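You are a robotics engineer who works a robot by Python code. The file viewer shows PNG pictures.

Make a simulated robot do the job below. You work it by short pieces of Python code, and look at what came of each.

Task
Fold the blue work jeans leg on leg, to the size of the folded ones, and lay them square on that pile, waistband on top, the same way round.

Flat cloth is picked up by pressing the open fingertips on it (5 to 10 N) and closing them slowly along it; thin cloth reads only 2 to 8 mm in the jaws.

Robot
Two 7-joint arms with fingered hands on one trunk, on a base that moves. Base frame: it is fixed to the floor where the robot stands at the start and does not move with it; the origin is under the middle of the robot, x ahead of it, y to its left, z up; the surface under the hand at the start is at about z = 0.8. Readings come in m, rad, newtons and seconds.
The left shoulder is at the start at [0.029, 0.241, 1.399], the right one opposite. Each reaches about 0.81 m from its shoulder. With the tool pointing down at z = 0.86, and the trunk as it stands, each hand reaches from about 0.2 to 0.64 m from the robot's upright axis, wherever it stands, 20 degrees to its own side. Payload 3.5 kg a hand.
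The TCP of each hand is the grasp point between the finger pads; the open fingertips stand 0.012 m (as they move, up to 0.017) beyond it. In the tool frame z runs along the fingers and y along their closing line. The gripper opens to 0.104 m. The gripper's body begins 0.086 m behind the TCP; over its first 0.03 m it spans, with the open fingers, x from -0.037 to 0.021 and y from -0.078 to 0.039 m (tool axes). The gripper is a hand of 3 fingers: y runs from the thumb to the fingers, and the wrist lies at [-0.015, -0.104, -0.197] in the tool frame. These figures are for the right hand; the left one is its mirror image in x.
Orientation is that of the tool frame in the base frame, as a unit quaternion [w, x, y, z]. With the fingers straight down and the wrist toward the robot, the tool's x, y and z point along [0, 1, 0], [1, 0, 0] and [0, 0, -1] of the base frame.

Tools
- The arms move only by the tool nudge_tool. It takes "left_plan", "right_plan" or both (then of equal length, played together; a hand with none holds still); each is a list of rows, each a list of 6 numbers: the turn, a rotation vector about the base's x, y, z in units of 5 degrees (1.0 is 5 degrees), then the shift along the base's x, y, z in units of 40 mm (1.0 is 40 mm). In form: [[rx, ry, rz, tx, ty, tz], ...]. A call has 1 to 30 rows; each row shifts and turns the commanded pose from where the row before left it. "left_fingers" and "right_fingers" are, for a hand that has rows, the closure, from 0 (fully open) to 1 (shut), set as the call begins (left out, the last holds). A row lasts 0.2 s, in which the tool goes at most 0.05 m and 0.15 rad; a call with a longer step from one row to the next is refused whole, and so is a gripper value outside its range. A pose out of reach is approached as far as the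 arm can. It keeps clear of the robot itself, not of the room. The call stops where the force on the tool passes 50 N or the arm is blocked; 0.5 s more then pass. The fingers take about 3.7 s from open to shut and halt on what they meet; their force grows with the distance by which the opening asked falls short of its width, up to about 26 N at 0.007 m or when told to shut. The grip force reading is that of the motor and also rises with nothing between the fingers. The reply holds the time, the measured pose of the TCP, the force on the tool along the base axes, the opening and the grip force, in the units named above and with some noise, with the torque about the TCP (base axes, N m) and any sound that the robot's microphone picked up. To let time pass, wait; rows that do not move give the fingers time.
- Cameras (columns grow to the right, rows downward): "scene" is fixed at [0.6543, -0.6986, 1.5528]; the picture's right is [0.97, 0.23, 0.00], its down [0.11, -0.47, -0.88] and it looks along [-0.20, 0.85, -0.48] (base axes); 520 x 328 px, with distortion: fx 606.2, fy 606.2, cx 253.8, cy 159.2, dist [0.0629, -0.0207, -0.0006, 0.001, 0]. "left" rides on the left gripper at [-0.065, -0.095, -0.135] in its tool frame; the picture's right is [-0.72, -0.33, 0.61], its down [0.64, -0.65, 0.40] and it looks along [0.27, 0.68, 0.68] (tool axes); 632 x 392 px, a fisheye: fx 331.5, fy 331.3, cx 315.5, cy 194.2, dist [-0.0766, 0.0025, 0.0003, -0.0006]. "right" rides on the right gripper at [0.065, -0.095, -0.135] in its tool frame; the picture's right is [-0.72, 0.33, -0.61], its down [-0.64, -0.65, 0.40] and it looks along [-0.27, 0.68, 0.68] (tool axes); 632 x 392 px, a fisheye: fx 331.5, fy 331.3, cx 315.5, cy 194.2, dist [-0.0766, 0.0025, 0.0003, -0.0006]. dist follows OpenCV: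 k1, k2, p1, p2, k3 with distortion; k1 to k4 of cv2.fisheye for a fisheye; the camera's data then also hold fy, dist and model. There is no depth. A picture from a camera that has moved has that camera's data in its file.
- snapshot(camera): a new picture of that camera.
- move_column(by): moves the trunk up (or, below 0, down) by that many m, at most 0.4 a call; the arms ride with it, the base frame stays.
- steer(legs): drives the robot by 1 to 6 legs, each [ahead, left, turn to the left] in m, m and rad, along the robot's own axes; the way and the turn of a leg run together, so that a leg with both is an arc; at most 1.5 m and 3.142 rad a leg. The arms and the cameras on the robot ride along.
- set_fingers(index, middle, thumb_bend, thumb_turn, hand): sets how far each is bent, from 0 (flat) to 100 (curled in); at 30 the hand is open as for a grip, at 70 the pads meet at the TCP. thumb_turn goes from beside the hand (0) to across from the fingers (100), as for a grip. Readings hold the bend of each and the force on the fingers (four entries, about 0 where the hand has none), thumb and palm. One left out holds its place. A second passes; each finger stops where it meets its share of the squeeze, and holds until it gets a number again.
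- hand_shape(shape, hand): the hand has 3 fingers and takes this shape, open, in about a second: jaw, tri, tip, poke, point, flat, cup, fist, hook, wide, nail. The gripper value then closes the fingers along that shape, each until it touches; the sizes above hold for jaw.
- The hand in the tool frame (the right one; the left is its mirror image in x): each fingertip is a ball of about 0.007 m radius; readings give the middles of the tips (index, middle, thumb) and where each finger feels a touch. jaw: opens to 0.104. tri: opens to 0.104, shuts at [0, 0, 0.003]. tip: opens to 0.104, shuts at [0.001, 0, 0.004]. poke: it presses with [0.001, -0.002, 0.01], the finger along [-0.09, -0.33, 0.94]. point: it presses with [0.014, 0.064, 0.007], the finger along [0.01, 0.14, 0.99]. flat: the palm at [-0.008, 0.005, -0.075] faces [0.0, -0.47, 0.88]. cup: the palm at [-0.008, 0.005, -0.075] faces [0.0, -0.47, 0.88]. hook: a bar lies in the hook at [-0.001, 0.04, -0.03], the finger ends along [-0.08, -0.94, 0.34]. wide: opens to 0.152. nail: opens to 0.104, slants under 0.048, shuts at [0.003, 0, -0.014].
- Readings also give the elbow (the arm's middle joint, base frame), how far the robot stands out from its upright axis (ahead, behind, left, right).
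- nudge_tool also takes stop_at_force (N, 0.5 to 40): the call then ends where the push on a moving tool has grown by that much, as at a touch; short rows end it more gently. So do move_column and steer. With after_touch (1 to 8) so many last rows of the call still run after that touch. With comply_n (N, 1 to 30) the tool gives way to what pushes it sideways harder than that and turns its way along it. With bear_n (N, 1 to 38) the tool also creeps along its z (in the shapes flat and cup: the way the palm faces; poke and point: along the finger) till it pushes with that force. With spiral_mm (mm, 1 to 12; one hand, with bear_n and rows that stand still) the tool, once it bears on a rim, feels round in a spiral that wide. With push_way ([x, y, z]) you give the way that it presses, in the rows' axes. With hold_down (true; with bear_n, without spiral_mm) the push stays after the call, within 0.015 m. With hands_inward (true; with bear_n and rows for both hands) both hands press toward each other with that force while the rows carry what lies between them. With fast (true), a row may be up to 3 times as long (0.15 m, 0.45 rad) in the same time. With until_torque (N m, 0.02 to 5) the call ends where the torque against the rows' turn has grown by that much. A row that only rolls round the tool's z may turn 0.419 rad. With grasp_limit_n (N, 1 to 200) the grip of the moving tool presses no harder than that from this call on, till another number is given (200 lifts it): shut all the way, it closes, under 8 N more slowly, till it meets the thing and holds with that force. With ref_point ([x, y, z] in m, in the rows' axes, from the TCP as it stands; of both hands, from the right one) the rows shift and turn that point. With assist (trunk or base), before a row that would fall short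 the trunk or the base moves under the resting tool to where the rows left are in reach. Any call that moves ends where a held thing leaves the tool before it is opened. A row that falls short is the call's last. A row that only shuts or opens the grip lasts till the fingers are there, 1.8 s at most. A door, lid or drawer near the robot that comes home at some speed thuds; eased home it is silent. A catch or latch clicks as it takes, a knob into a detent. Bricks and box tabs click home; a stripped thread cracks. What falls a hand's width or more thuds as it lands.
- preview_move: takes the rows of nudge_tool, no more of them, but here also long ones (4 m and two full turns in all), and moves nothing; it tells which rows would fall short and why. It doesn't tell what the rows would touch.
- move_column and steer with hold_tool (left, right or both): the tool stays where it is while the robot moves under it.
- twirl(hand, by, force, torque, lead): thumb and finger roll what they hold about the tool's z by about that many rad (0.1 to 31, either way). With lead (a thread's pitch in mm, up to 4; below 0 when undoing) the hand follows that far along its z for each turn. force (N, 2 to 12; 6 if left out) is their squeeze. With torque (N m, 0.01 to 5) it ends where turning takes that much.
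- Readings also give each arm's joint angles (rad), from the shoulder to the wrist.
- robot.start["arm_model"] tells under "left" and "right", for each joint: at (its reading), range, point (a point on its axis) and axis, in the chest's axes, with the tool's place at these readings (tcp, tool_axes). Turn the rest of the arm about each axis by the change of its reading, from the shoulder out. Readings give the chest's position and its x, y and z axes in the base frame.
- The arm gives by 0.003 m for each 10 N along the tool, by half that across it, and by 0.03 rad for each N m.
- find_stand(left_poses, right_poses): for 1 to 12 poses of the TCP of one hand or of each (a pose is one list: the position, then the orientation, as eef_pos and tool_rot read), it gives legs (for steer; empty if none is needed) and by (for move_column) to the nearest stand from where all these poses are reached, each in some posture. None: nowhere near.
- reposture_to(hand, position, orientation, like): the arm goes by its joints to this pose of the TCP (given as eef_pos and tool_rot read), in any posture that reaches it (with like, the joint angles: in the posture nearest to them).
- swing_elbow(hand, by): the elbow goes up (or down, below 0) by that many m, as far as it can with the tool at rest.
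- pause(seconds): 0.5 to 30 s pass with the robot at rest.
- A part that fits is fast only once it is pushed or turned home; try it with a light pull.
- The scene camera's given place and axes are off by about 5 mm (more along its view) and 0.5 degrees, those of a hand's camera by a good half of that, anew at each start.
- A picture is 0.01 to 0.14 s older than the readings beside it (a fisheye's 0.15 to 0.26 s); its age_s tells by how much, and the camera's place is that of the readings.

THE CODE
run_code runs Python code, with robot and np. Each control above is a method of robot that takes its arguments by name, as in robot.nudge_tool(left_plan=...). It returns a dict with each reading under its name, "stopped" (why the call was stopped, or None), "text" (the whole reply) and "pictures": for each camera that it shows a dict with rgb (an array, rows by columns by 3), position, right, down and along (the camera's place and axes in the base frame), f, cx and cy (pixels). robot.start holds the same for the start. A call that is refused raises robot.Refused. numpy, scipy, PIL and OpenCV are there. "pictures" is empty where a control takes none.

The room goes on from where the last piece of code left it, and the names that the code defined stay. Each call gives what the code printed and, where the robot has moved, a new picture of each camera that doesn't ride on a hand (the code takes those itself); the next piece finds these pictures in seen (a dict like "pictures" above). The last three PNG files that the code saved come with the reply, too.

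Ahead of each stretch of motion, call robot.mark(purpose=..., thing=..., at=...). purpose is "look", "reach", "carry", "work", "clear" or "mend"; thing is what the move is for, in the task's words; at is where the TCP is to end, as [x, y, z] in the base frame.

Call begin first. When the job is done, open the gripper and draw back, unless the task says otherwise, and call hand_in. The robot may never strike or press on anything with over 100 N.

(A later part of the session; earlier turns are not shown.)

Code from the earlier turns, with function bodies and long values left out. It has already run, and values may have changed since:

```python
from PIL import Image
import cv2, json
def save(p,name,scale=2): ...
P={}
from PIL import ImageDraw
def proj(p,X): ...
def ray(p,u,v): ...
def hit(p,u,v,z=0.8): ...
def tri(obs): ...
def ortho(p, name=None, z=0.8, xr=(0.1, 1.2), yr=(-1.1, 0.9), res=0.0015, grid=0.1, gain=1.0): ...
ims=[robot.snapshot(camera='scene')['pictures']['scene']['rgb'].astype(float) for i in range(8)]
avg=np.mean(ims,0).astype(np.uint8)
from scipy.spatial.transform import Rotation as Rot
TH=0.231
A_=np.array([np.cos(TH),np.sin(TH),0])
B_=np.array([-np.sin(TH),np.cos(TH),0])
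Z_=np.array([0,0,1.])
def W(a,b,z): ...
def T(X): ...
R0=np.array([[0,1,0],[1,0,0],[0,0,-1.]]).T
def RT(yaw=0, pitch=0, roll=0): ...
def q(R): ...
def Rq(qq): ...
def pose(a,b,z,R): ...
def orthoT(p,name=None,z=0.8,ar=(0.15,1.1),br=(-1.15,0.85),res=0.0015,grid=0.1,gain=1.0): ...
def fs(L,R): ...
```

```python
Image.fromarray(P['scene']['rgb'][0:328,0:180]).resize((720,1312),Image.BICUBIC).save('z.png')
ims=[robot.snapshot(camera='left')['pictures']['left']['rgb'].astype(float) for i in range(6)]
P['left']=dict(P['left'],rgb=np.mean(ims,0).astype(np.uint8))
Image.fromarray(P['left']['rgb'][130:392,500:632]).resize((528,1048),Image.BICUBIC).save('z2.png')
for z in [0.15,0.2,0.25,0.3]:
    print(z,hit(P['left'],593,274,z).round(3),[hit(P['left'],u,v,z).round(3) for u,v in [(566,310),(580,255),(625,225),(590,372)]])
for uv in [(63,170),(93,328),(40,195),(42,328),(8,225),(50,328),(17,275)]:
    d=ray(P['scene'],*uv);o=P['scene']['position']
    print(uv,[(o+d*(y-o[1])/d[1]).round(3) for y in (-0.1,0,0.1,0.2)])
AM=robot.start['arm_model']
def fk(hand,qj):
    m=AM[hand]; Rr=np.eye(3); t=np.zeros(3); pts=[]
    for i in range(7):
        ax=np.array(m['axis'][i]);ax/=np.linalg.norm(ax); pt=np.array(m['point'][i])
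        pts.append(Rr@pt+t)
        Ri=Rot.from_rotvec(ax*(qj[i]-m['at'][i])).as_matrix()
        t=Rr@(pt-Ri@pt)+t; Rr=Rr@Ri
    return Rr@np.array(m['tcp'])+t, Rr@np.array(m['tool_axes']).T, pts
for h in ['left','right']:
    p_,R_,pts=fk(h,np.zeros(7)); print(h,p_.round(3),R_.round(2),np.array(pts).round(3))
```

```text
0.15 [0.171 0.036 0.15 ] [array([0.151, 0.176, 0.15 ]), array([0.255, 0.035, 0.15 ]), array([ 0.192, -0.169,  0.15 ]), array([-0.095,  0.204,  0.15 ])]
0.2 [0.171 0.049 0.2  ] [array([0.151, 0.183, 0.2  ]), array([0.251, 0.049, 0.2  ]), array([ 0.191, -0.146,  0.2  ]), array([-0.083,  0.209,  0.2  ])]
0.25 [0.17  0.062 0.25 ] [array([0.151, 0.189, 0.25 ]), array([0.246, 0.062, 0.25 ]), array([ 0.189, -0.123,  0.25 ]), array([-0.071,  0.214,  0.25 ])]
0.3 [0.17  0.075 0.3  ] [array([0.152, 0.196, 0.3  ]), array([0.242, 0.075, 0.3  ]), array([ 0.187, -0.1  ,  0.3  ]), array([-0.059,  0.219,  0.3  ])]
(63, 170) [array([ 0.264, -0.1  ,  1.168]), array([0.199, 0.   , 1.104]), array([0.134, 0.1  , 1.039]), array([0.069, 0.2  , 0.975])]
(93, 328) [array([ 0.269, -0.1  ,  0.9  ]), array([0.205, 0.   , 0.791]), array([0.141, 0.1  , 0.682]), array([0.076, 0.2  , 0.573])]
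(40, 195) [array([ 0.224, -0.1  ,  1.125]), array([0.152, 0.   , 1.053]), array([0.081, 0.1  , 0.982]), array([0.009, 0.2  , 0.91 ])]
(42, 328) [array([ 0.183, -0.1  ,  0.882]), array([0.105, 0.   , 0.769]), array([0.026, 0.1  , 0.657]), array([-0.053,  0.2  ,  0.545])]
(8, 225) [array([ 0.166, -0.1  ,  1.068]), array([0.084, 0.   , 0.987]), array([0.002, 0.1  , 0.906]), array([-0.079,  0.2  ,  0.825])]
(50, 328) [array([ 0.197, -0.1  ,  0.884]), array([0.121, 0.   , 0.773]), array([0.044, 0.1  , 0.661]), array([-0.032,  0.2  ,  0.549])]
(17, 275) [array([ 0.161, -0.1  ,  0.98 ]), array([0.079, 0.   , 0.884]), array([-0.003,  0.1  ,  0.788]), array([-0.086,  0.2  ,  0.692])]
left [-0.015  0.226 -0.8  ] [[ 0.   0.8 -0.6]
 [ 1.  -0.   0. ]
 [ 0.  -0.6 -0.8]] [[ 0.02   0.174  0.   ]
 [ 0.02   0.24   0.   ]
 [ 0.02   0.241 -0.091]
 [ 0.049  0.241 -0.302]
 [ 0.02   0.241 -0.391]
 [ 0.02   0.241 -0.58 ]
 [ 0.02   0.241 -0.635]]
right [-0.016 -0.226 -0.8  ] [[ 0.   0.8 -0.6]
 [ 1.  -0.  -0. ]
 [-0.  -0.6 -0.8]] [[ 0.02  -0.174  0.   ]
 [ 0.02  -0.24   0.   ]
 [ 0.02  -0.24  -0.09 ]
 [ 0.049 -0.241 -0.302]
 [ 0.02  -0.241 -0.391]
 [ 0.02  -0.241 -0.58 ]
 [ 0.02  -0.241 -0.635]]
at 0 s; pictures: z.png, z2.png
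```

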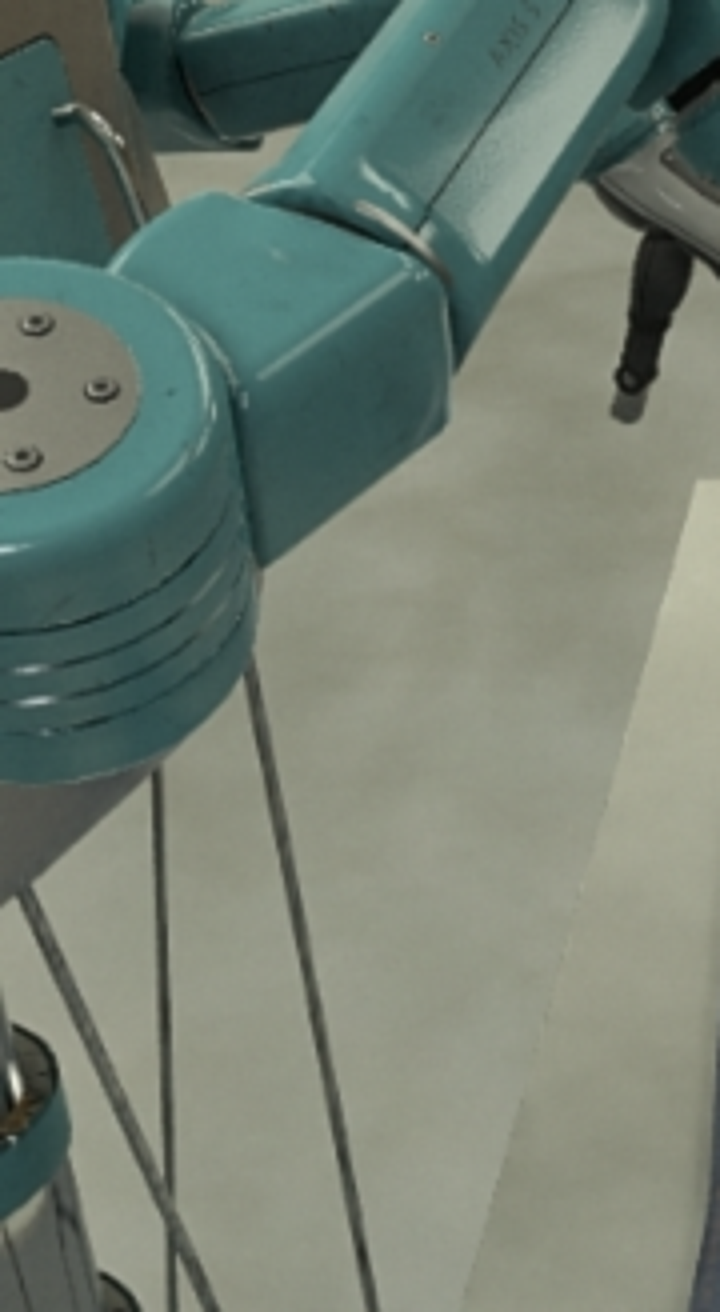

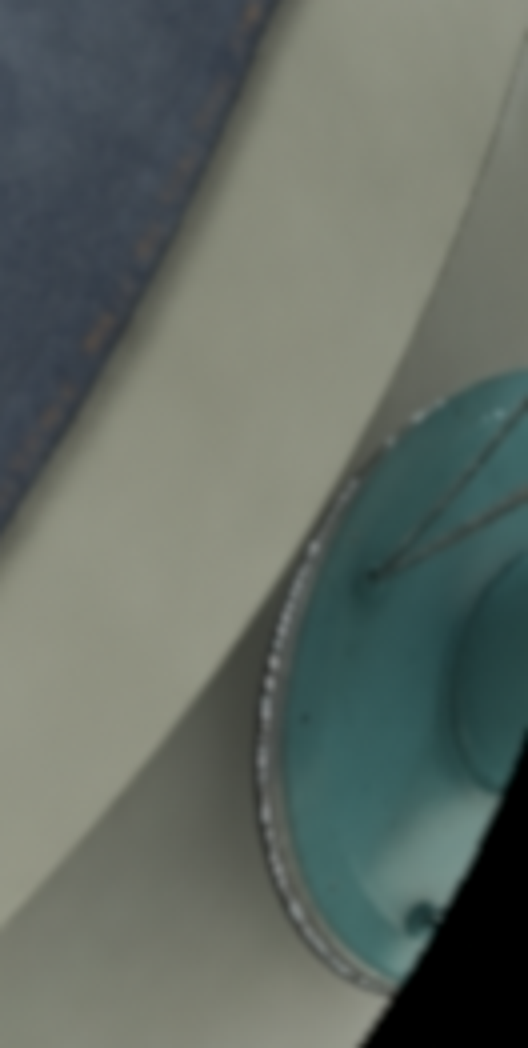

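```python
for z,pit in [(0.81,0),(0.81,30),(1.0,0),(1.2,0)]:
  for a in np.arange(0.66,1.0,0.04):
    print(z,pit,round(a,2),fs([pose(a,0.24,z,RT(0,pit))],[pose(a,-0.24,z,RT(0,pit))]))
```

```text
0.81 0 0.66 legs: [[0.075, 0.0, 0.0]] by: -0.3
0.81 0 0.7 legs: [[0.075, 0.0, 0.0], [0.0, 0.0, 0.262]] by: -0.3
0.81 0 0.74 legs: [[0.15, 0.0, 0.0], [0.0, 0.0, 0.262]] by: -0.2
0.81 0 0.78 legs: [[0.15, 0.0, 0.0], [0.0, 0.0, 0.262]] by: -0.2
0.81 0 0.82 legs: [[1.05, 0.3, 0.0], [0.0, 0.0, 0.262]] by: -0.2
0.81 0 0.86 legs: [[1.05, 0.3, 0.0], [0.0, 0.0, 0.262]] by: -0.2
0.81 0 0.9 legs: [[1.05, 0.3, 0.0]] by: -0.2
0.81 0 0.94 legs: [[1.05, 0.3, 0.0]] by: -0.2
0.81 0 0.98 legs: [[1.05, 0.3, 0.0]] by: -0.2
0.81 30 0.66 legs: [] by: -0.3
0.81 30 0.7 legs: [] by: -0.4
0.81 30 0.74 legs: [[0.075, 0.0, 0.0]] by: -0.3
0.81 30 0.78 legs: [[0.075, 0.0, 0.0], [0.0, 0.0, 0.262]] by: -0.3
0.81 30 0.82 legs: [[0.075, 0.0, 0.0], [0.0, 0.0, 0.262]] by: -0.3
0.81 30 0.86 legs: [[0.075, 0.0, 0.0], [0.0, 0.0, 0.262]] by: -0.3
0.81 30 0.9 legs: [[1.05, 0.3, 0.0], [0.0, 0.0, 0.262]] by: -0.2
0.81 30 0.94 legs: [[1.05, 0.3, 0.0], [0.0, 0.0, 0.262]] by: -0.3
0.81 30 0.98 legs: [[1.05, 0.3, 0.0], [0.0, 0.0, 0.262]] by: -0.2
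1.0 0 0.66 legs: [[0.075, 0.075, 0.0]] by: -0.2
1.0 0 0.7 legs: [[0.15, 0.0, 0.0]] by: -0.2
1.0 0 0.74 legs: [[0.15, 0.0, 0.0], [0.0, 0.0, 0.262]] by: -0.2
1.0 0 0.78 legs: [[0.15, 0.0, 0.0], [0.0, 0.0, 0.262]] by: -0.2
1.0 0 0.82 legs: [[0.15, 0.0, 0.0], [0.0, 0.0, 0.262]] by: -0.2
1.0 0 0.86 legs: [[1.05, 0.3, 0.0], [0.0, 0.0, 0.262]] by: -0.2
1.0 0 0.9 legs: [[1.05, 0.3, 0.0], [0.0, 0.0, 0.262]] by: -0.2
1.0 0 0.94 legs: [[1.05, 0.3, 0.0]] by: -0.2
1.0 0 0.98 legs: [[1.125, 0.375, 0.0]] by: -0.1
1.2 0 0.66 legs: [[0.075, 0.0, 0.0], [0.0, 0.0, 0.262]] by: 0.0
1.2 0 0.7 legs: [[0.15, 0.0, 0.0], [0.0, 0.0, 0.262]] by: -0.2
1.2 0 0.74 legs: [[0.15, 0.0, 0.0], [0.0, 0.0, 0.262]] by: -0.2
1.2 0 0.78 legs: [[0.15, 0.0, 0.0], [0.0, 0.0, 0.262]] by: -0.2
1.2 0 0.82 legs: [[0.15, 0.0, 0.0], [0.0, 0.0, 0.262]] by: -0.2
1.2 0 0.86 legs: [[1.2, 0.225, 0.0], [0.0, 0.0, 0.262]] by: 0.2
1.2 0 0.9 legs: [[1.2, 0.225, 0.0], [0.0, 0.0, 0.262]] by: 0.0
1.2 0 0.94 legs: [[1.05, 0.3, 0.0], [0.0, 0.0, 0.262]] by: -0.2
1.2 0 0.98 legs: [[1.05, 0.3, 0.0]] by: -0.2
at 0 s; pictures: scene
```

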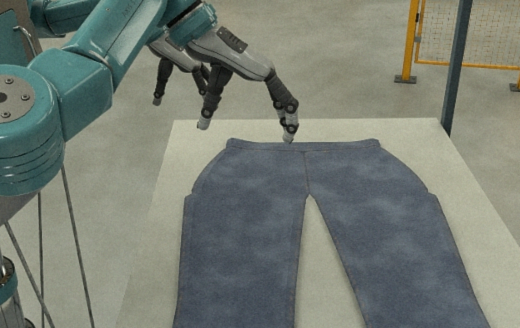

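```python
for z,pit in [(0.81,45),(0.81,60)]:
  for a in np.arange(0.84,0.93,0.01):
    print(z,pit,round(a,2),fs([pose(a,0.24,z,RT(0,pit))],[pose(a,-0.24,z,RT(0,pit))]))
def RH(yaw,lean=0,tiltb=0):
    # yaw about z from table axes; then lean: fingers point toward +a ; tiltb: fingers point toward +b
    return Rot.from_rotvec(A_*np.radians(tiltb))*Rot.from_rotvec(-B_*np.radians(lean))*RT(yaw)
print((RH(-90,45).as_matrix().T@np.array([A_,B_,Z_]).T).round(2))
from scipy.optimize import least_squares
def chest(a0,b0,hd,zc,tilt=0.0245):
    Rc=Rot.from_euler('z',TH+hd)*Rot.from_euler('y',tilt)
    return W(a0,b0,zc)+Rot.from_euler('z',TH+hd).apply([0.0057,0,0]),Rc.as_matrix()
def ik(hand,X,R,ch,q0=None,n=6,seed=0):
    pc,Rc=ch; Xc=Rc.T@(np.asarray(X)-pc); Rt=Rc.T@R.as_matrix()
    rg=np.array(AM[hand]['range']); lo=rg[:,0]+0.03; hi=rg[:,1]-0.03; lo[3]=0.2
    rs=np.random.RandomState(seed); best=None
    for k in range(n):
        s=np.clip(np.array(q0 if q0 is not None else AM[hand]['at'])+(rs.randn(7)*0.7 if k else 0),lo+1e-3,hi-1e-3)
        def f(qq):
            p_,R_,_=fk(hand,qq); return np.r_[p_-Xc,0.2*Rot.from_matrix(R_@Rt.T).as_rotvec(),1e-4*(qq-s)]
        r=least_squares(f,s,bounds=(lo,hi),max_nfev=60); e=np.linalg.norm(r.fun[:6])
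        if best is None or e<best[0]: best=(e,r.x)
        if e<5e-4: break
    return best
for zc in [1.1,1.05,1.0]:
  ch=chest(0.075,0.13,0.05,zc)
  for lean in [35,45,55]:
    e1,q1=ik('left',W(0.785,0.60,0.81),RH(90,lean),ch,n=3); e2,q2=ik('right',W(0.84,-0.31,0.81),RH(-90,lean),ch,n=3)
    print(zc,lean,round(e1,3),q1.round(2),round(e2,3),q2.round(2))
```

```text
0.81 45 0.84 legs: [[0.075, 0.0, 0.0], [0.0, 0.0, 0.262]] by: -0.3
0.81 45 0.85 legs: [[0.075, 0.0, 0.0], [0.0, 0.0, 0.262]] by: -0.3
0.81 45 0.86 legs: [[0.075, 0.0, 0.0], [0.0, 0.0, 0.262]] by: -0.3
0.81 45 0.87 legs: [[0.075, 0.0, 0.0], [0.0, 0.0, 0.262]] by: -0.3
0.81 45 0.88 legs: [[0.075, 0.0, 0.0], [0.0, 0.0, 0.262]] by: -0.3
0.81 45 0.89 legs: None by: None
0.81 45 0.9 legs: None by: None
0.81 45 0.91 legs: None by: None
0.81 45 0.92 legs: None by: None
0.81 45 0.93 legs: None by: None
0.81 60 0.84 legs: [[0.075, 0.0, 0.0], [0.0, 0.0, 0.262]] by: -0.3
0.81 60 0.85 legs: [[0.075, 0.0, 0.0], [0.0, 0.0, 0.262]] by: -0.3
0.81 60 0.86 legs: [[0.075, 0.0, 0.0], [0.0, 0.0, 0.262]] by: -0.3
0.81 60 0.87 legs: None by: None
0.81 60 0.88 legs: None by: None
0.81 60 0.89 legs: None by: None
0.81 60 0.9 legs: None by: None
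0.81 60 0.91 legs: None by: None
0.81 60 0.92 legs: None by: None
0.81 60 0.93 legs: None by: None
[[ 0.71  0.    0.71]
 [ 0.   -1.    0.  ]
 [ 0.71 -0.   -0.71]]
1.1 35 0.014 [ 1.29  0.09  0.85  0.2  -1.47 -0.74  1.83] 0.035 [ 1.34  0.31 -1.54  0.2   0.7  -0.79  2.15]
1.1 45 0.0 [ 1.2   0.19 -0.23  0.23 -0.53 -0.72  2.1 ] 0.021 [ 1.32  0.31 -1.65  0.2   0.67 -0.69  2.38]
1.1 55 0.0 [ 0.97  0.17  0.02  0.57 -0.73 -0.68  2.13] 0.012 [ 1.29  0.31 -1.82  0.2   0.6  -0.6   2.7 ]
1.05 35 0.006 [ 1.35  0.13  0.36  0.2  -0.97 -0.88  1.78] 0.026 [ 1.43  0.31 -1.5   0.2   0.72 -0.87  2.06]
1.05 45 0.0 [ 1.1   0.18 -0.01  0.6  -0.55 -0.93  1.84] 0.011 [ 1.4   0.31 -1.6   0.2   0.69 -0.76  2.26]
1.05 55 0.0 [ 0.96  0.14  0.12  0.78 -0.66 -0.8   1.91] 0.0 [ 1.24  0.31 -0.69  0.3  -0.24 -0.73  2.38]
1.0 35 0.002 [ 1.44  0.19 -0.22  0.2  -0.4  -1.    1.78] 0.022 [ 1.51  0.31 -1.47  0.2   0.73 -0.94  1.99]
1.0 45 0.0 [ 1.14  0.22 -0.11  0.72 -0.42 -1.07  1.78] 0.004 [ 1.49  0.31 -1.56  0.2   0.72 -0.84  2.16]
1.0 55 0.0 [ 1.    0.14  0.13  0.89 -0.59 -0.92  1.79] 0.0 [ 1.21  0.4  -0.66  0.58 -0.14 -0.93  2.24]
at 0 s; pictures: scene
```

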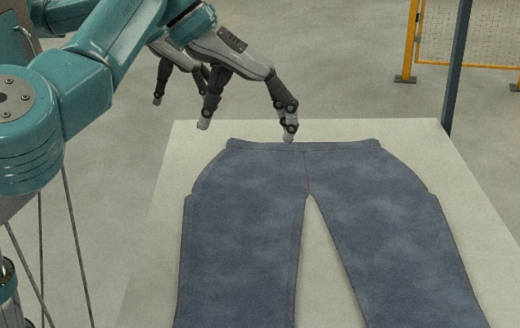

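```python
S=dict(robot.start)
def upd(r,show=True):
    for k,v in r.items():
        if k not in('pictures',): S[k]=v
    if show: st(r)
    return r
def st(r=None):
    print('t',S['time'],'stopped:',S['stopped'])
    for h in ['left','right']:
        R=Rq(S[h+'_tool_rot']).as_matrix()
        print(' ',h,'abz',T(S[h+'_eef_pos']).round(4),'z_t',T(R[:,2]).round(2),'y_t',T(R[:,1]).round(2),'F',T(S[h+'_force']).round(1),'w',S[h+'_grip_width'],'ff',S[h+'_finger_force'],'q',np.round(S[h+'_joint angles'],2),'elb',T(S[h+'_elbow']).round(2))
    x,y,hd=S['robot x, y, heading']; print('  base ab',T([x,y,0])[:2].round(3),'hd',round(hd-TH,3),'chest',T(S['chest position']).round(3),np.round(S['chest axes'][2],3),S['trunk travel left (down, up)'])
def cur(h): return np.array(S[h+'_eef_pos'],float),Rq(S[h+'_tool_rot'])
def curchest(): return np.array(S['chest position']),np.array(S['chest axes']).T
def rows_from(poses):
    rows=[]
    for (p0,R0_),(p1,R1_) in zip(poses[:-1],poses[1:]):
        rv=(R1_*R0_.inv()).as_rotvec()
        rows.append([float(x) for x in np.r_[np.degrees(rv)/5,(np.asarray(p1)-np.asarray(p0))/0.04]])
    return rows
def ease(n):
    t=np.linspace(0,1,n+1); return 0.5*t+0.5*(3*t**2-2*t**3)
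def line(p0,Ra,p1,Rb,n,lift=0):
    rv=(Rb*Ra.inv()).as_rotvec()
    return [(p0+(p1-p0)*s+Z_*lift*4*s*(1-s),Rot.from_rotvec(rv*s)*Ra) for s in ease(n)]
def nneed(p0,Ra,p1,Rb,v=0.04,w=0.118):
    return int(max(1,np.ceil(np.linalg.norm(p1-p0)/v),np.ceil((Rb*Ra.inv()).magnitude()/w)))
def plan2(L=None,R=None,n=None,lift=0,v=0.038):
    tg={h:t for h,t in (('left',L),('right',R)) if t is not None}
    if n is None: n=max(nneed(*cur(h),*t,v=v) for h,t in tg.items())
    return {h+'_plan':rows_from(line(*cur(h),*t,n,lift)) for h,t in tg.items()}
def drive_to(a,b,hd):
    x,y,h0=S['robot x, y, heading']; d=W(a,b,0)[:2]-np.array([x,y]); th=TH+hd-h0
    ang=-(h0+th/2); k=1/np.sinc(th/2/np.pi)
    return [float(k*(np.cos(ang)*d[0]-np.sin(ang)*d[1])),float(k*(np.sin(ang)*d[0]+np.cos(ang)*d[1])),float(th)]
robot.mark(purpose='reach',thing='blue work jeans',at=[float(v) for v in W(0.52,-0.28,1.24)])
leg=drive_to(0.068,0.11,0.03); print(leg)
r=upd(robot.steer(legs=[leg])); print(r['text'][:200])
pl=plan2((W(0.52,0.56,1.24),RH(90,10)),(W(0.52,-0.28,1.24),RH(-90,10)))
print(robot.preview_move(**pl)['text'])
```

```text
[0.05374335563213845, 0.11687384342011588, 0.26]
t 1.6 stopped: None
  left abz [0.3102 0.4957 1.07  ] z_t [-0. -0. -1.] y_t [ 1.    0.03 -0.  ] F [ 0.4 -0.2  0. ] w 0.1037 ff 0.0 q [-0.74  0.59  0.6   2.51  0.74 -1.22  0.19] elb [-0.07  0.53  1.21]
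  right abz [0.5367 0.1467 1.2041] z_t [-0. -0. -1.] y_t [ 1.    0.03 -0.  ] F [-0.7  0.3  0.1] w 0.1037 ff 0.1 q [ 1.27  0.13 -1.21  1.73  0.62 -1.8   1.29] elb [ 0.39 -0.14  1.31]
  base ab [0.067 0.111] hd 0.033 chest [0.074 0.111 1.399] [0.024 0.007 1.   ] [-0.493, 0.261]
time: 1.6
left_eef_pos: [0.1885, 0.5536, 1.07]
left_tool_rot: [0.001, 0.61, 0.792, -0.002]
left_force: [0.4, -0.1, 0.0]
left_torque: [0.04, 0.07, 0.0]
left_grip_width: 0.1037
left_finger_force: 0.0
le
left hand would fall short: row 2 (row 2: joint 4 at its end (1 is at the shoulder); short by 0.008 m and 0.052 rad; another posture of the arm reaches the last pose; with assist the robot looks for a place from which the rows are in reach)
left fingertips at the last pose, as now bent (base frame): [[0.371, 0.721, 1.238], [0.354, 0.718, 1.235], [0.391, 0.606, 1.238]]
right fingertips at the last pose, as now bent (base frame): [[0.59, -0.21, 1.238], [0.574, -0.214, 1.234], [0.557, -0.097, 1.238]]
at 2 s; pictures: scene
```

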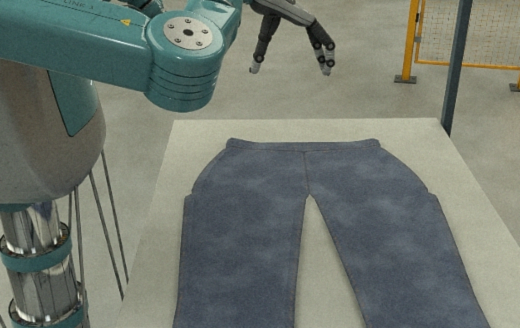

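```python
from scipy.interpolate import PchipInterpolator
from scipy.spatial.transform import Slerp
def path(h,wps,n,ts=None,e=True):
    p0,Ra=cur(h); Ps=np.array([p0]+[w[0] for w in wps]); Rs=[Ra]+[w[1] for w in wps]
    if ts is None:
        d=[max(np.linalg.norm(Ps[i+1]-Ps[i])/0.05,(Rs[i+1]*Rs[i].inv()).magnitude()/0.15,1e-3) for i in range(len(wps))]
        ts=np.r_[0,np.cumsum(d)]/np.sum(d)
    f=PchipInterpolator(ts,Ps); sl=Slerp(ts,Rot.concatenate(Rs))
    ss=np.clip(ease(n) if e else np.linspace(0,1,n+1),0,1)
    return [(f(s),sl(s)) for s in ss]
def chk(pl):
    for k,v in pl.items():
        v=np.array(v); print(k,len(v),'max step %.3f m %.3f rad'%(np.linalg.norm(v[:,3:],axis=1).max()*0.04,np.radians(np.linalg.norm(v[:,:3],axis=1).max()*5)))
def prev(pl):
    chk(pl); t=robot.preview_move(**pl)['text']; print('\n'.join(l for l in t.split('\n') if 'fingertips at' not in l) or 'preview ok'); return 'short' not in t
n=16
pl={'left_plan':rows_from(path('left',[(W(0.42,0.53,1.10),RH(20,5)),(W(0.55,0.57,1.23),RH(90,15))],n)),
    'right_plan':rows_from(path('right',[(W(0.53,-0.27,1.23),RH(-90,10))],n))}
if prev(pl):
    r=upd(robot.nudge_tool(**pl))
    def snap(c,k=4):
        ps=[robot.snapshot(camera=c)['pictures'][c] for i in range(k)]
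        return dict(ps[-1],rgb=np.mean([p['rgb'].astype(float) for p in ps],0).astype(np.uint8))
    R1=snap('right');L1=snap('left')
    save(R1,'r.png'); orthoT(R1,'o_r.png',z=0.805); orthoT(L1,'o_l.png',z=0.805)
```

```text
left_plan 16 max step 0.032 m 0.124 rad
right_plan 16 max step 0.033 m 0.125 rad
every row is in reach
t 5.9 stopped: None
  left abz [0.5495 0.5686 1.23  ] z_t [ 0.26  0.   -0.97] y_t [-0.  1.  0.] F [-0.2  0.6 -0.3] w 0.1037 ff 0.0 q [ 0.78  0.16  0.19  1.76 -0.64 -2.01  0.95] elb [0.31 0.41 1.2 ]
  right abz [ 0.5299 -0.2704  1.2297] z_t [ 0.17 -0.   -0.98] y_t [ 0. -1.  0.] F [-0.9 -0.3  0.4] w 0.1037 ff 0.1 q [ 1.84  1.02 -1.82  1.91  1.15 -1.91  2.46] elb [ 0.29 -0.37  1.44]
  base ab [0.067 0.111] hd 0.033 chest [0.074 0.111 1.4  ] [0.024 0.006 1.   ] [-0.493, 0.261]
at 6 s; pictures: scene, r.png, o_r.png, o_l.png
```

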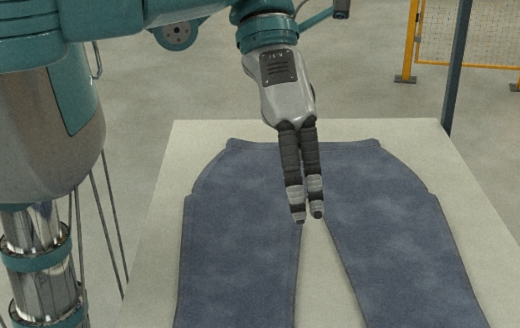

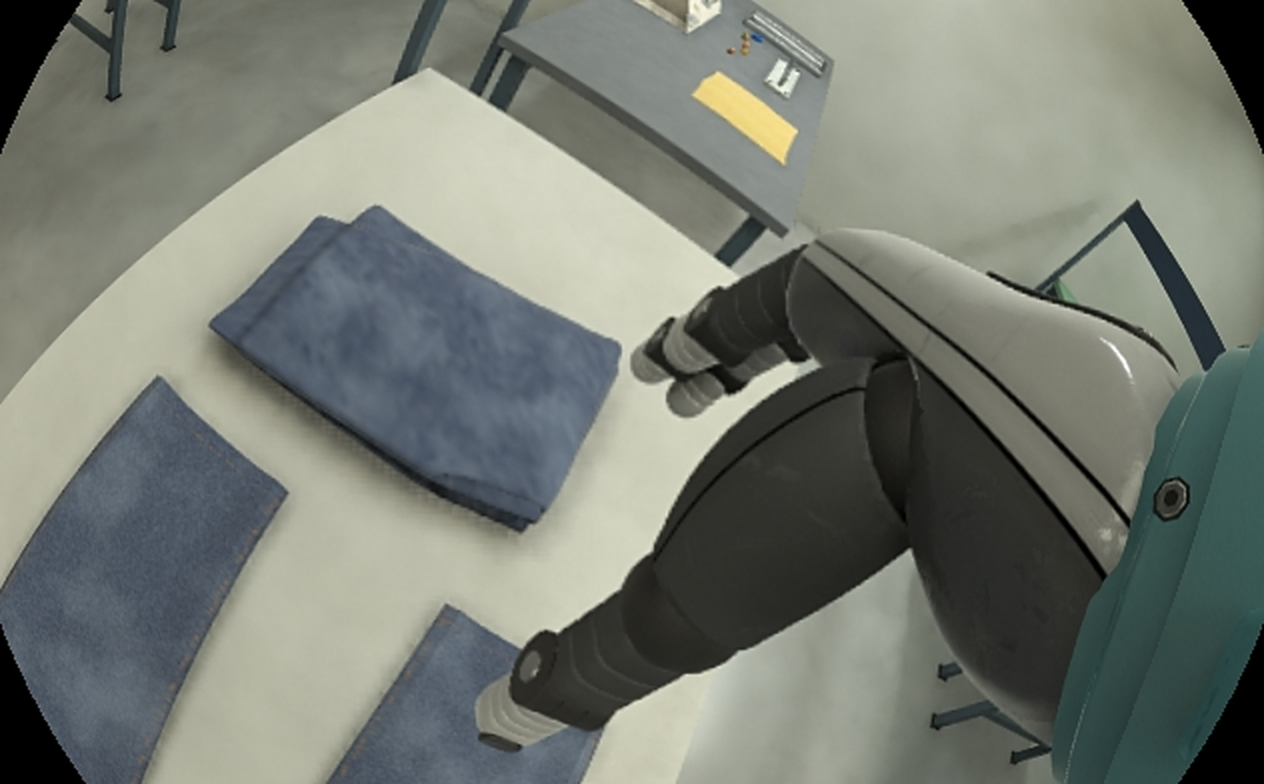

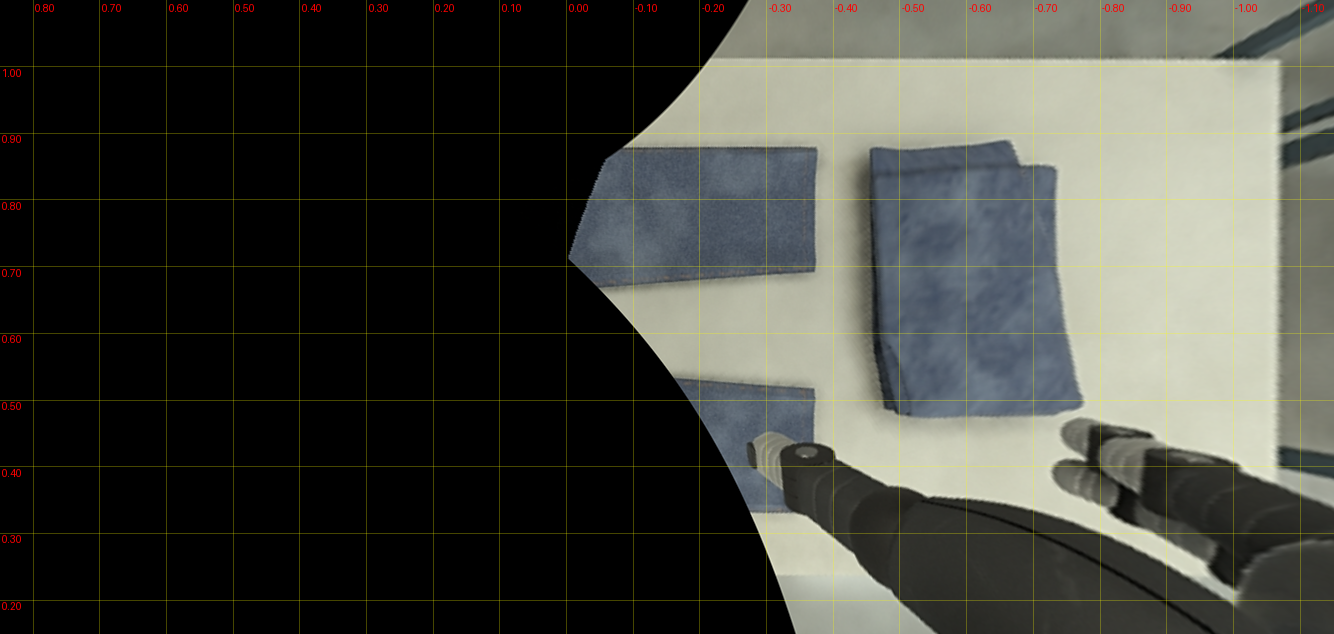

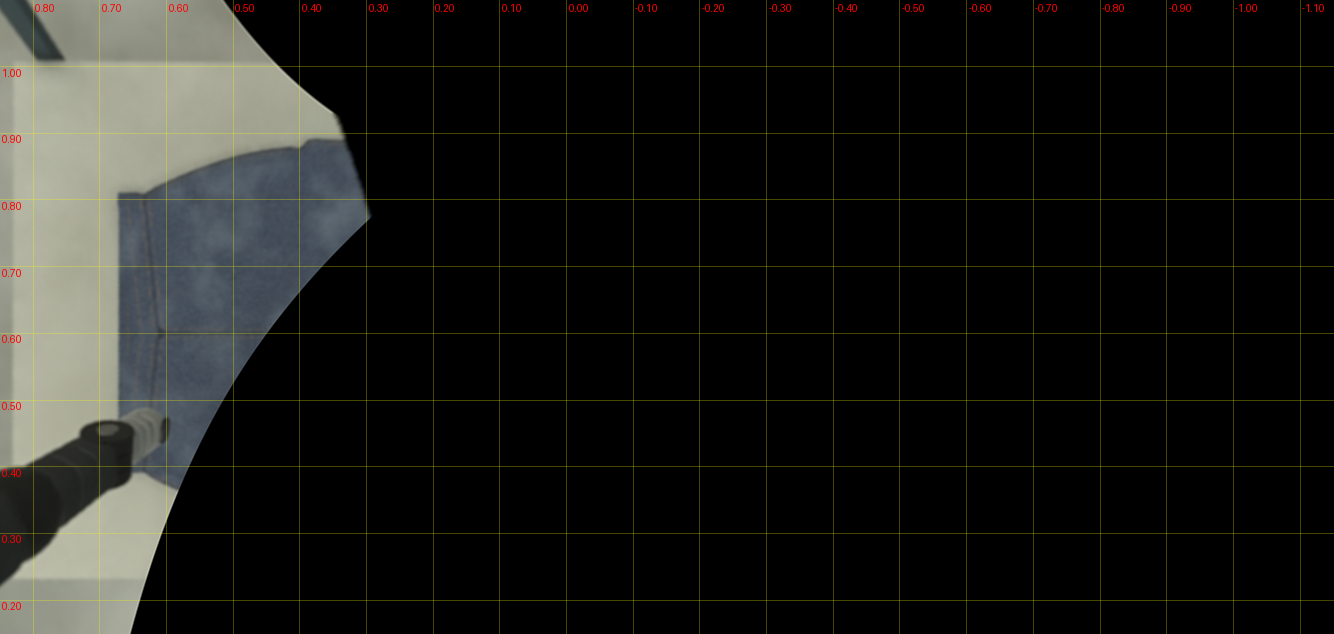

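```python
def crop(p,u0,v0,u1,v1,k,name,gain=1.5):
    im=np.clip(p['rgb'][v0:v1,u0:u1].astype(float)*gain,0,255).astype(np.uint8)
    I=Image.fromarray(im).resize(((u1-u0)*k,(v1-v0)*k),Image.BICUBIC); d=ImageDraw.Draw(I,'RGBA')
    for u in range(int(np.ceil(u0/20))*20,u1,20): d.line([((u-u0+.5)*k,0),((u-u0+.5)*k,8)],fill='red'); d.text(((u-u0)*k,10),str(u),fill='red')
    for v in range(int(np.ceil(v0/20))*20,v1,20): d.line([(0,(v-v0+.5)*k),(8,(v-v0+.5)*k)],fill='red'); d.text((10,(v-v0)*k),str(v),fill='red')
    I.save(name)
crop(R1,90,90,330,280,6,'z.png',1.7)
R0p=P['right']
# corners: near-right top, near-left top, far-left top
for nm,o in {'near right':[(R0p,423,376),(R1,310.5,172.5)],'near left top':[(R0p,359,369),(R1,272.5,254.5)],'far left':[(R0p,356.5,213),(R1,104.5,162)],'hem far outer':[(R0p,329.5,200.5),(R1,80,188)],'hem far inner':[(R0p,317.5,265.5),(R1,144,246)]}.items():
    X,e=tri(o); print(nm,T(X).round(3),np.round(e,4))
save(L1,'l.png')
```

```text
near right [ 0.492 -0.748  0.83 ] [0.0022 0.0022]
near left top [ 0.482 -0.495  0.839] [0.0013 0.0013]
far left [ 0.866 -0.448  0.823] [0.001 0.001]
hem far outer [ 0.88  -0.379  0.795] [0.0014 0.0014]
hem far inner [ 0.693 -0.372  0.802] [0.0004 0.0004]
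at 6 s; pictures: z.png, l.png
```

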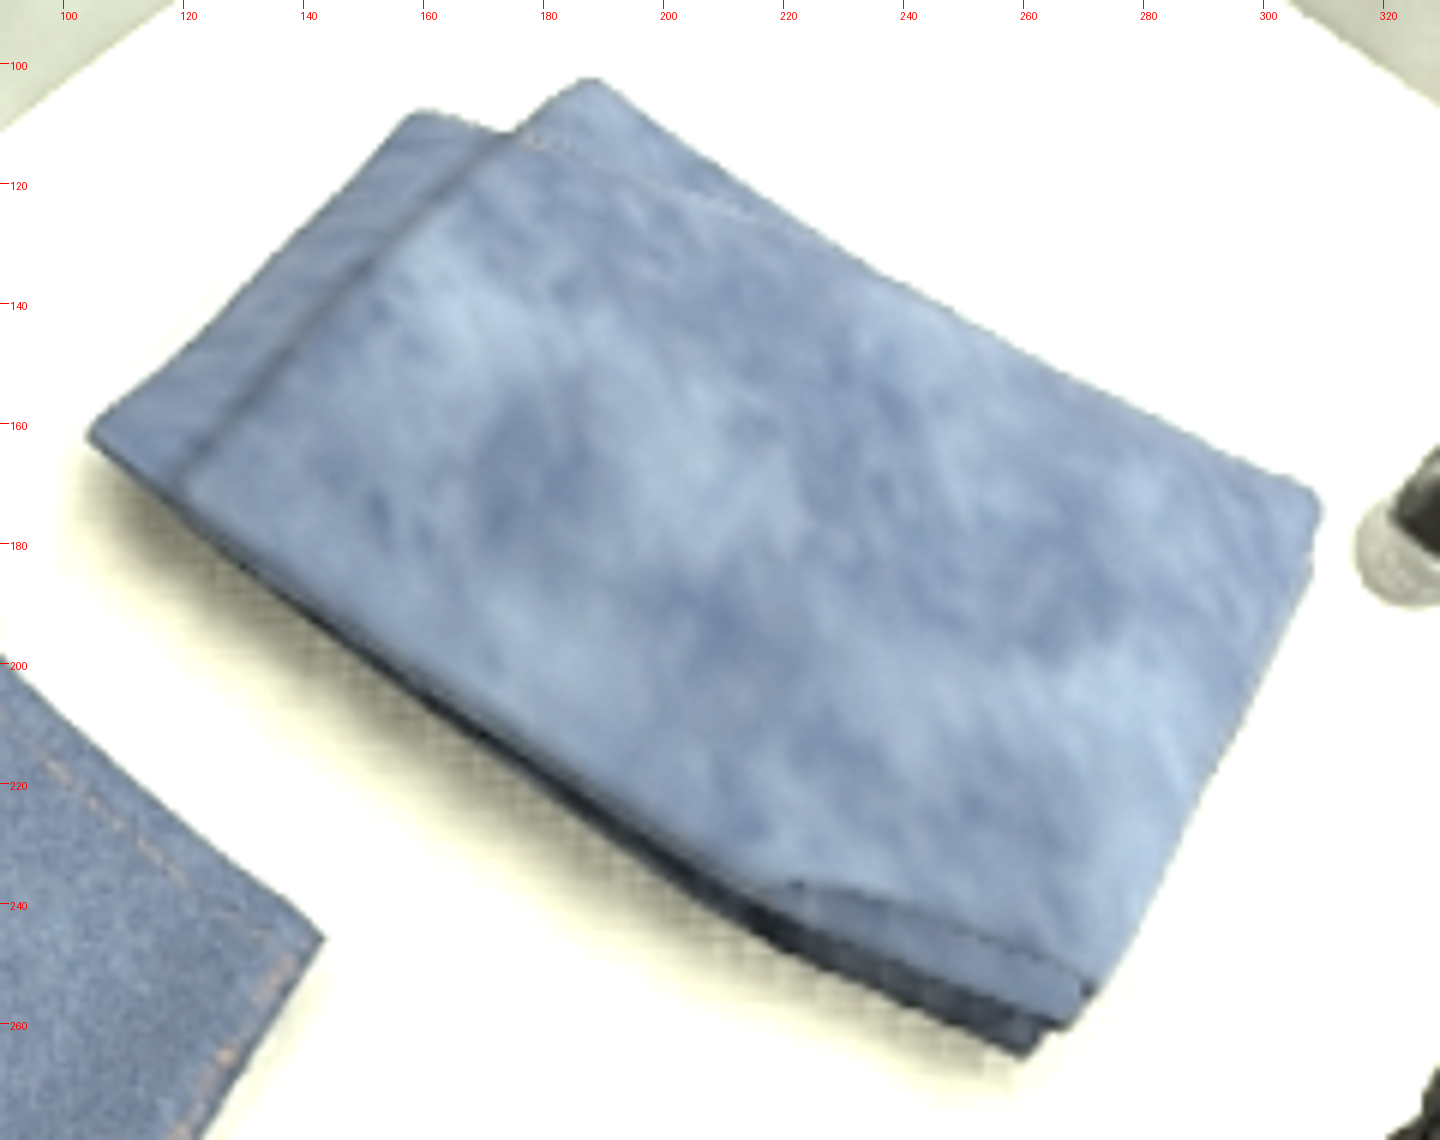

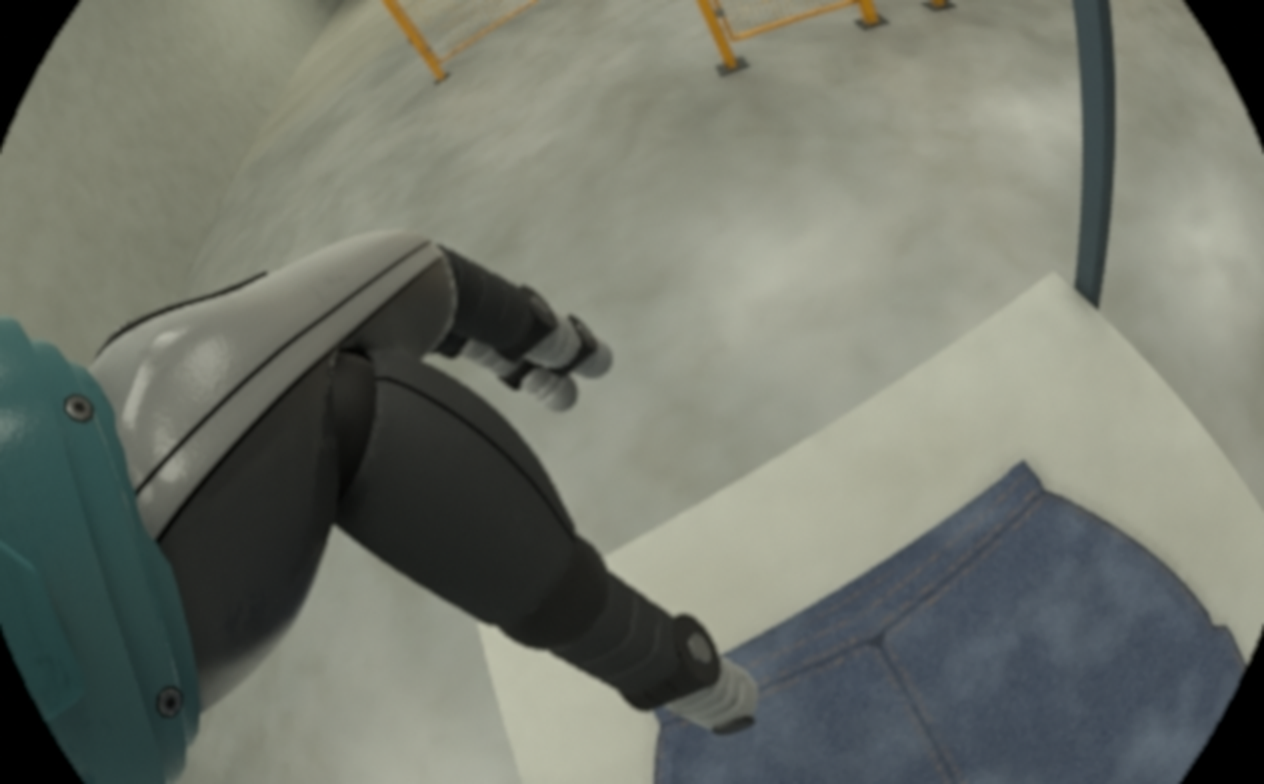

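```python
robot.mark(purpose='reach',thing='far leg of the blue work jeans',at=[float(v) for v in W(0.85,-0.31,0.81)])
r=upd(robot.move_column(by=-0.3))
R2=snap('right');L2=snap('left')
save(R2,'r.png');save(L2,'l.png')
ch=curchest()
for lean in [25,35,45,55]:
    e1,q1=ik('left',W(0.79,0.62,0.81),RH(90,lean),ch,q0=S['left_joint angles'],n=2); e2,q2=ik('right',W(0.85,-0.31,0.81),RH(-90,lean),ch,q0=S['right_joint angles'],n=2)
    print(lean,round(e1,3),q1.round(2),round(e2,3),q2.round(2))
```

```text
t 10.2 stopped: None
  left abz [0.5498 0.5687 0.9311] z_t [ 0.26  0.   -0.97] y_t [-0.  1.  0.] F [-0.8  0.1 -0.1] w 0.1037 ff 0.0 q [ 0.94 -0.05  0.4   2.08 -0.89 -1.97  0.59] elb [0.38 0.36 0.88]
  right abz [ 0.5295 -0.2706  0.9307] z_t [ 0.17 -0.   -0.98] y_t [ 0. -1.  0.] F [-0.4 -0.6  0.5] w 0.1037 ff 0.0 q [ 2.08  1.19 -1.79  2.22  1.19 -2.02  2.57] elb [ 0.32 -0.39  1.13]
  base ab [0.067 0.111] hd 0.033 chest [0.147 0.113 1.1  ] [0.221 0.059 0.974] [-0.193, 0.561]
25 0.0 [ 1.31  0.13  0.45  0.64 -0.83 -1.09  1.41] 0.009 [ 1.6   0.26 -1.55  0.2   0.81 -1.03  1.97]
35 0.0 [ 1.15  0.07  0.51  0.91 -0.76 -1.    1.38] 0.0 [ 1.63  0.44 -1.81  0.59  0.84 -1.02  2.36]
45 0.0 [ 1.05  0.02  0.56  1.06 -0.7  -0.85  1.4 ] 0.0 [ 1.63  0.55 -1.87  0.83  0.64 -0.99  2.7 ]
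55 0.0 [ 0.97 -0.02  0.63  1.13 -0.65 -0.67  1.42] 0.0 [ 1.51  0.62 -1.7   0.93  0.32 -1.    2.91]
at 10 s; pictures: scene, r.png, l.png
```

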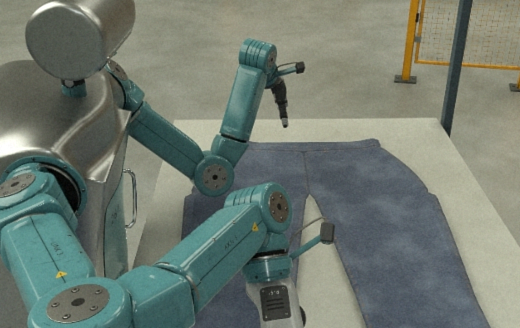

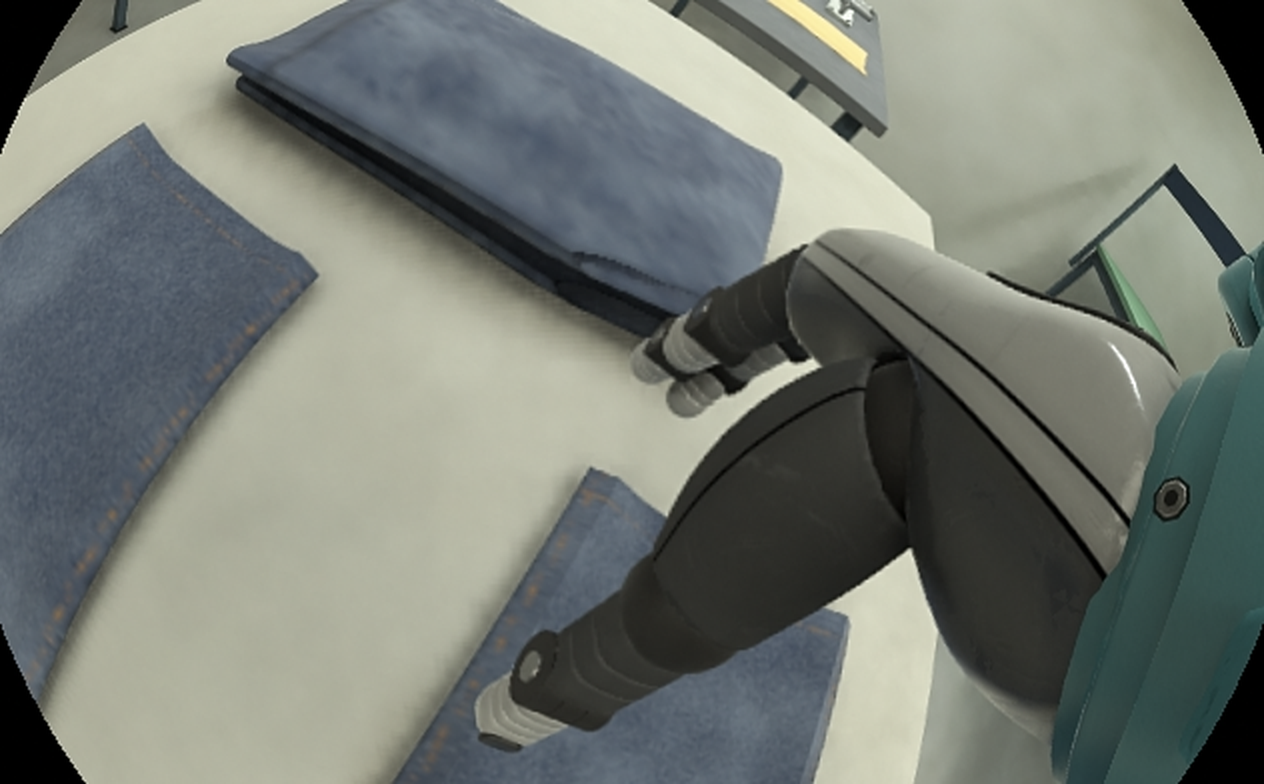

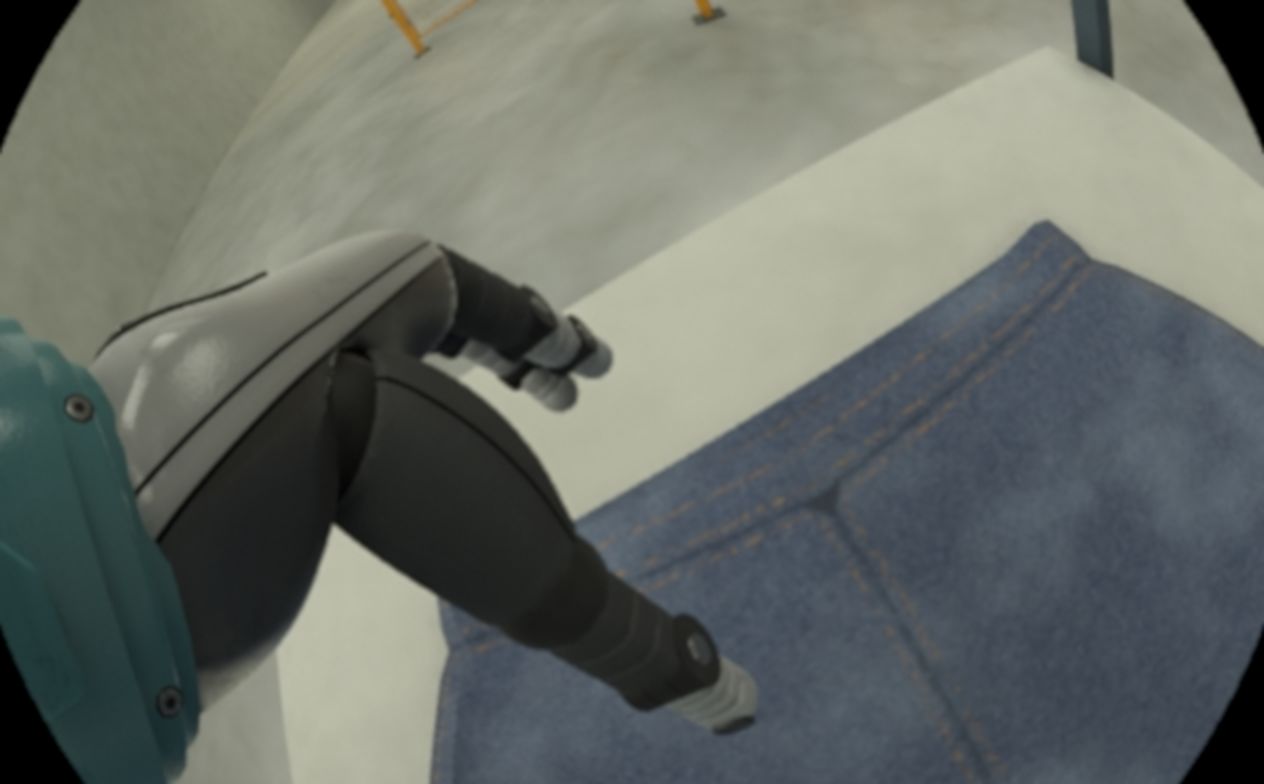

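```python
for nm,o in {'hem far outer':[(R1,80,188),(R2,72,61.5)],'hem far inner':[(R1,144,246),(R2,159.5,137)],'hem near inner':[(R1,223.5,302),(R2,295.5,233.5)],
  'waist far corner':[(L1,512,230),(L2,523,109.5)],'waist far notch':[(L1,521.5,245.5),(L2,546,130.5)],'waist centre':[(L1,439,320),(L2,413,249.5)],
  'pile far left':[(R1,104.5,162),(R2,113,30)],'pile near right':[(R1,310.5,172.5),(R2,390.5,80)],'pile crotch':[(R1,220,237),(R2,287,127)]}.items():
    X,e=tri(o); print(nm,T(X).round(3),np.round(e,4))
orthoT(R2,'o_r.png',z=0.803,br=(-0.8,-0.1),ar=(0.25,1.0),res=0.001,grid=0.05)
orthoT(L2,'o_l.png',z=0.803,br=(0.3,0.85),ar=(0.25,1.0),res=0.001,grid=0.05)
crop(R2,100,0,400,190,5,'z.png',1.7)
```

```text
hem far outer [ 0.869 -0.373  0.815] [0.002 0.002]
hem far inner [ 0.691 -0.37   0.809] [0.0011 0.0011]
hem near inner [ 0.516 -0.369  0.809] [0. 0.]
waist far corner [0.809 0.671 0.81 ] [0.0014 0.0014]
waist far notch [0.807 0.632 0.807] [0.0009 0.0009]
waist centre [0.602 0.608 0.808] [0.0003 0.0003]
pile far left [ 0.86  -0.442  0.835] [0.0002 0.0002]
pile near right [ 0.497 -0.721  0.854] [0.0002 0.0002]
pile crotch [ 0.584 -0.463  0.838] [0.001 0.001]
at 10 s; pictures: o_r.png, o_l.png, z.png
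```

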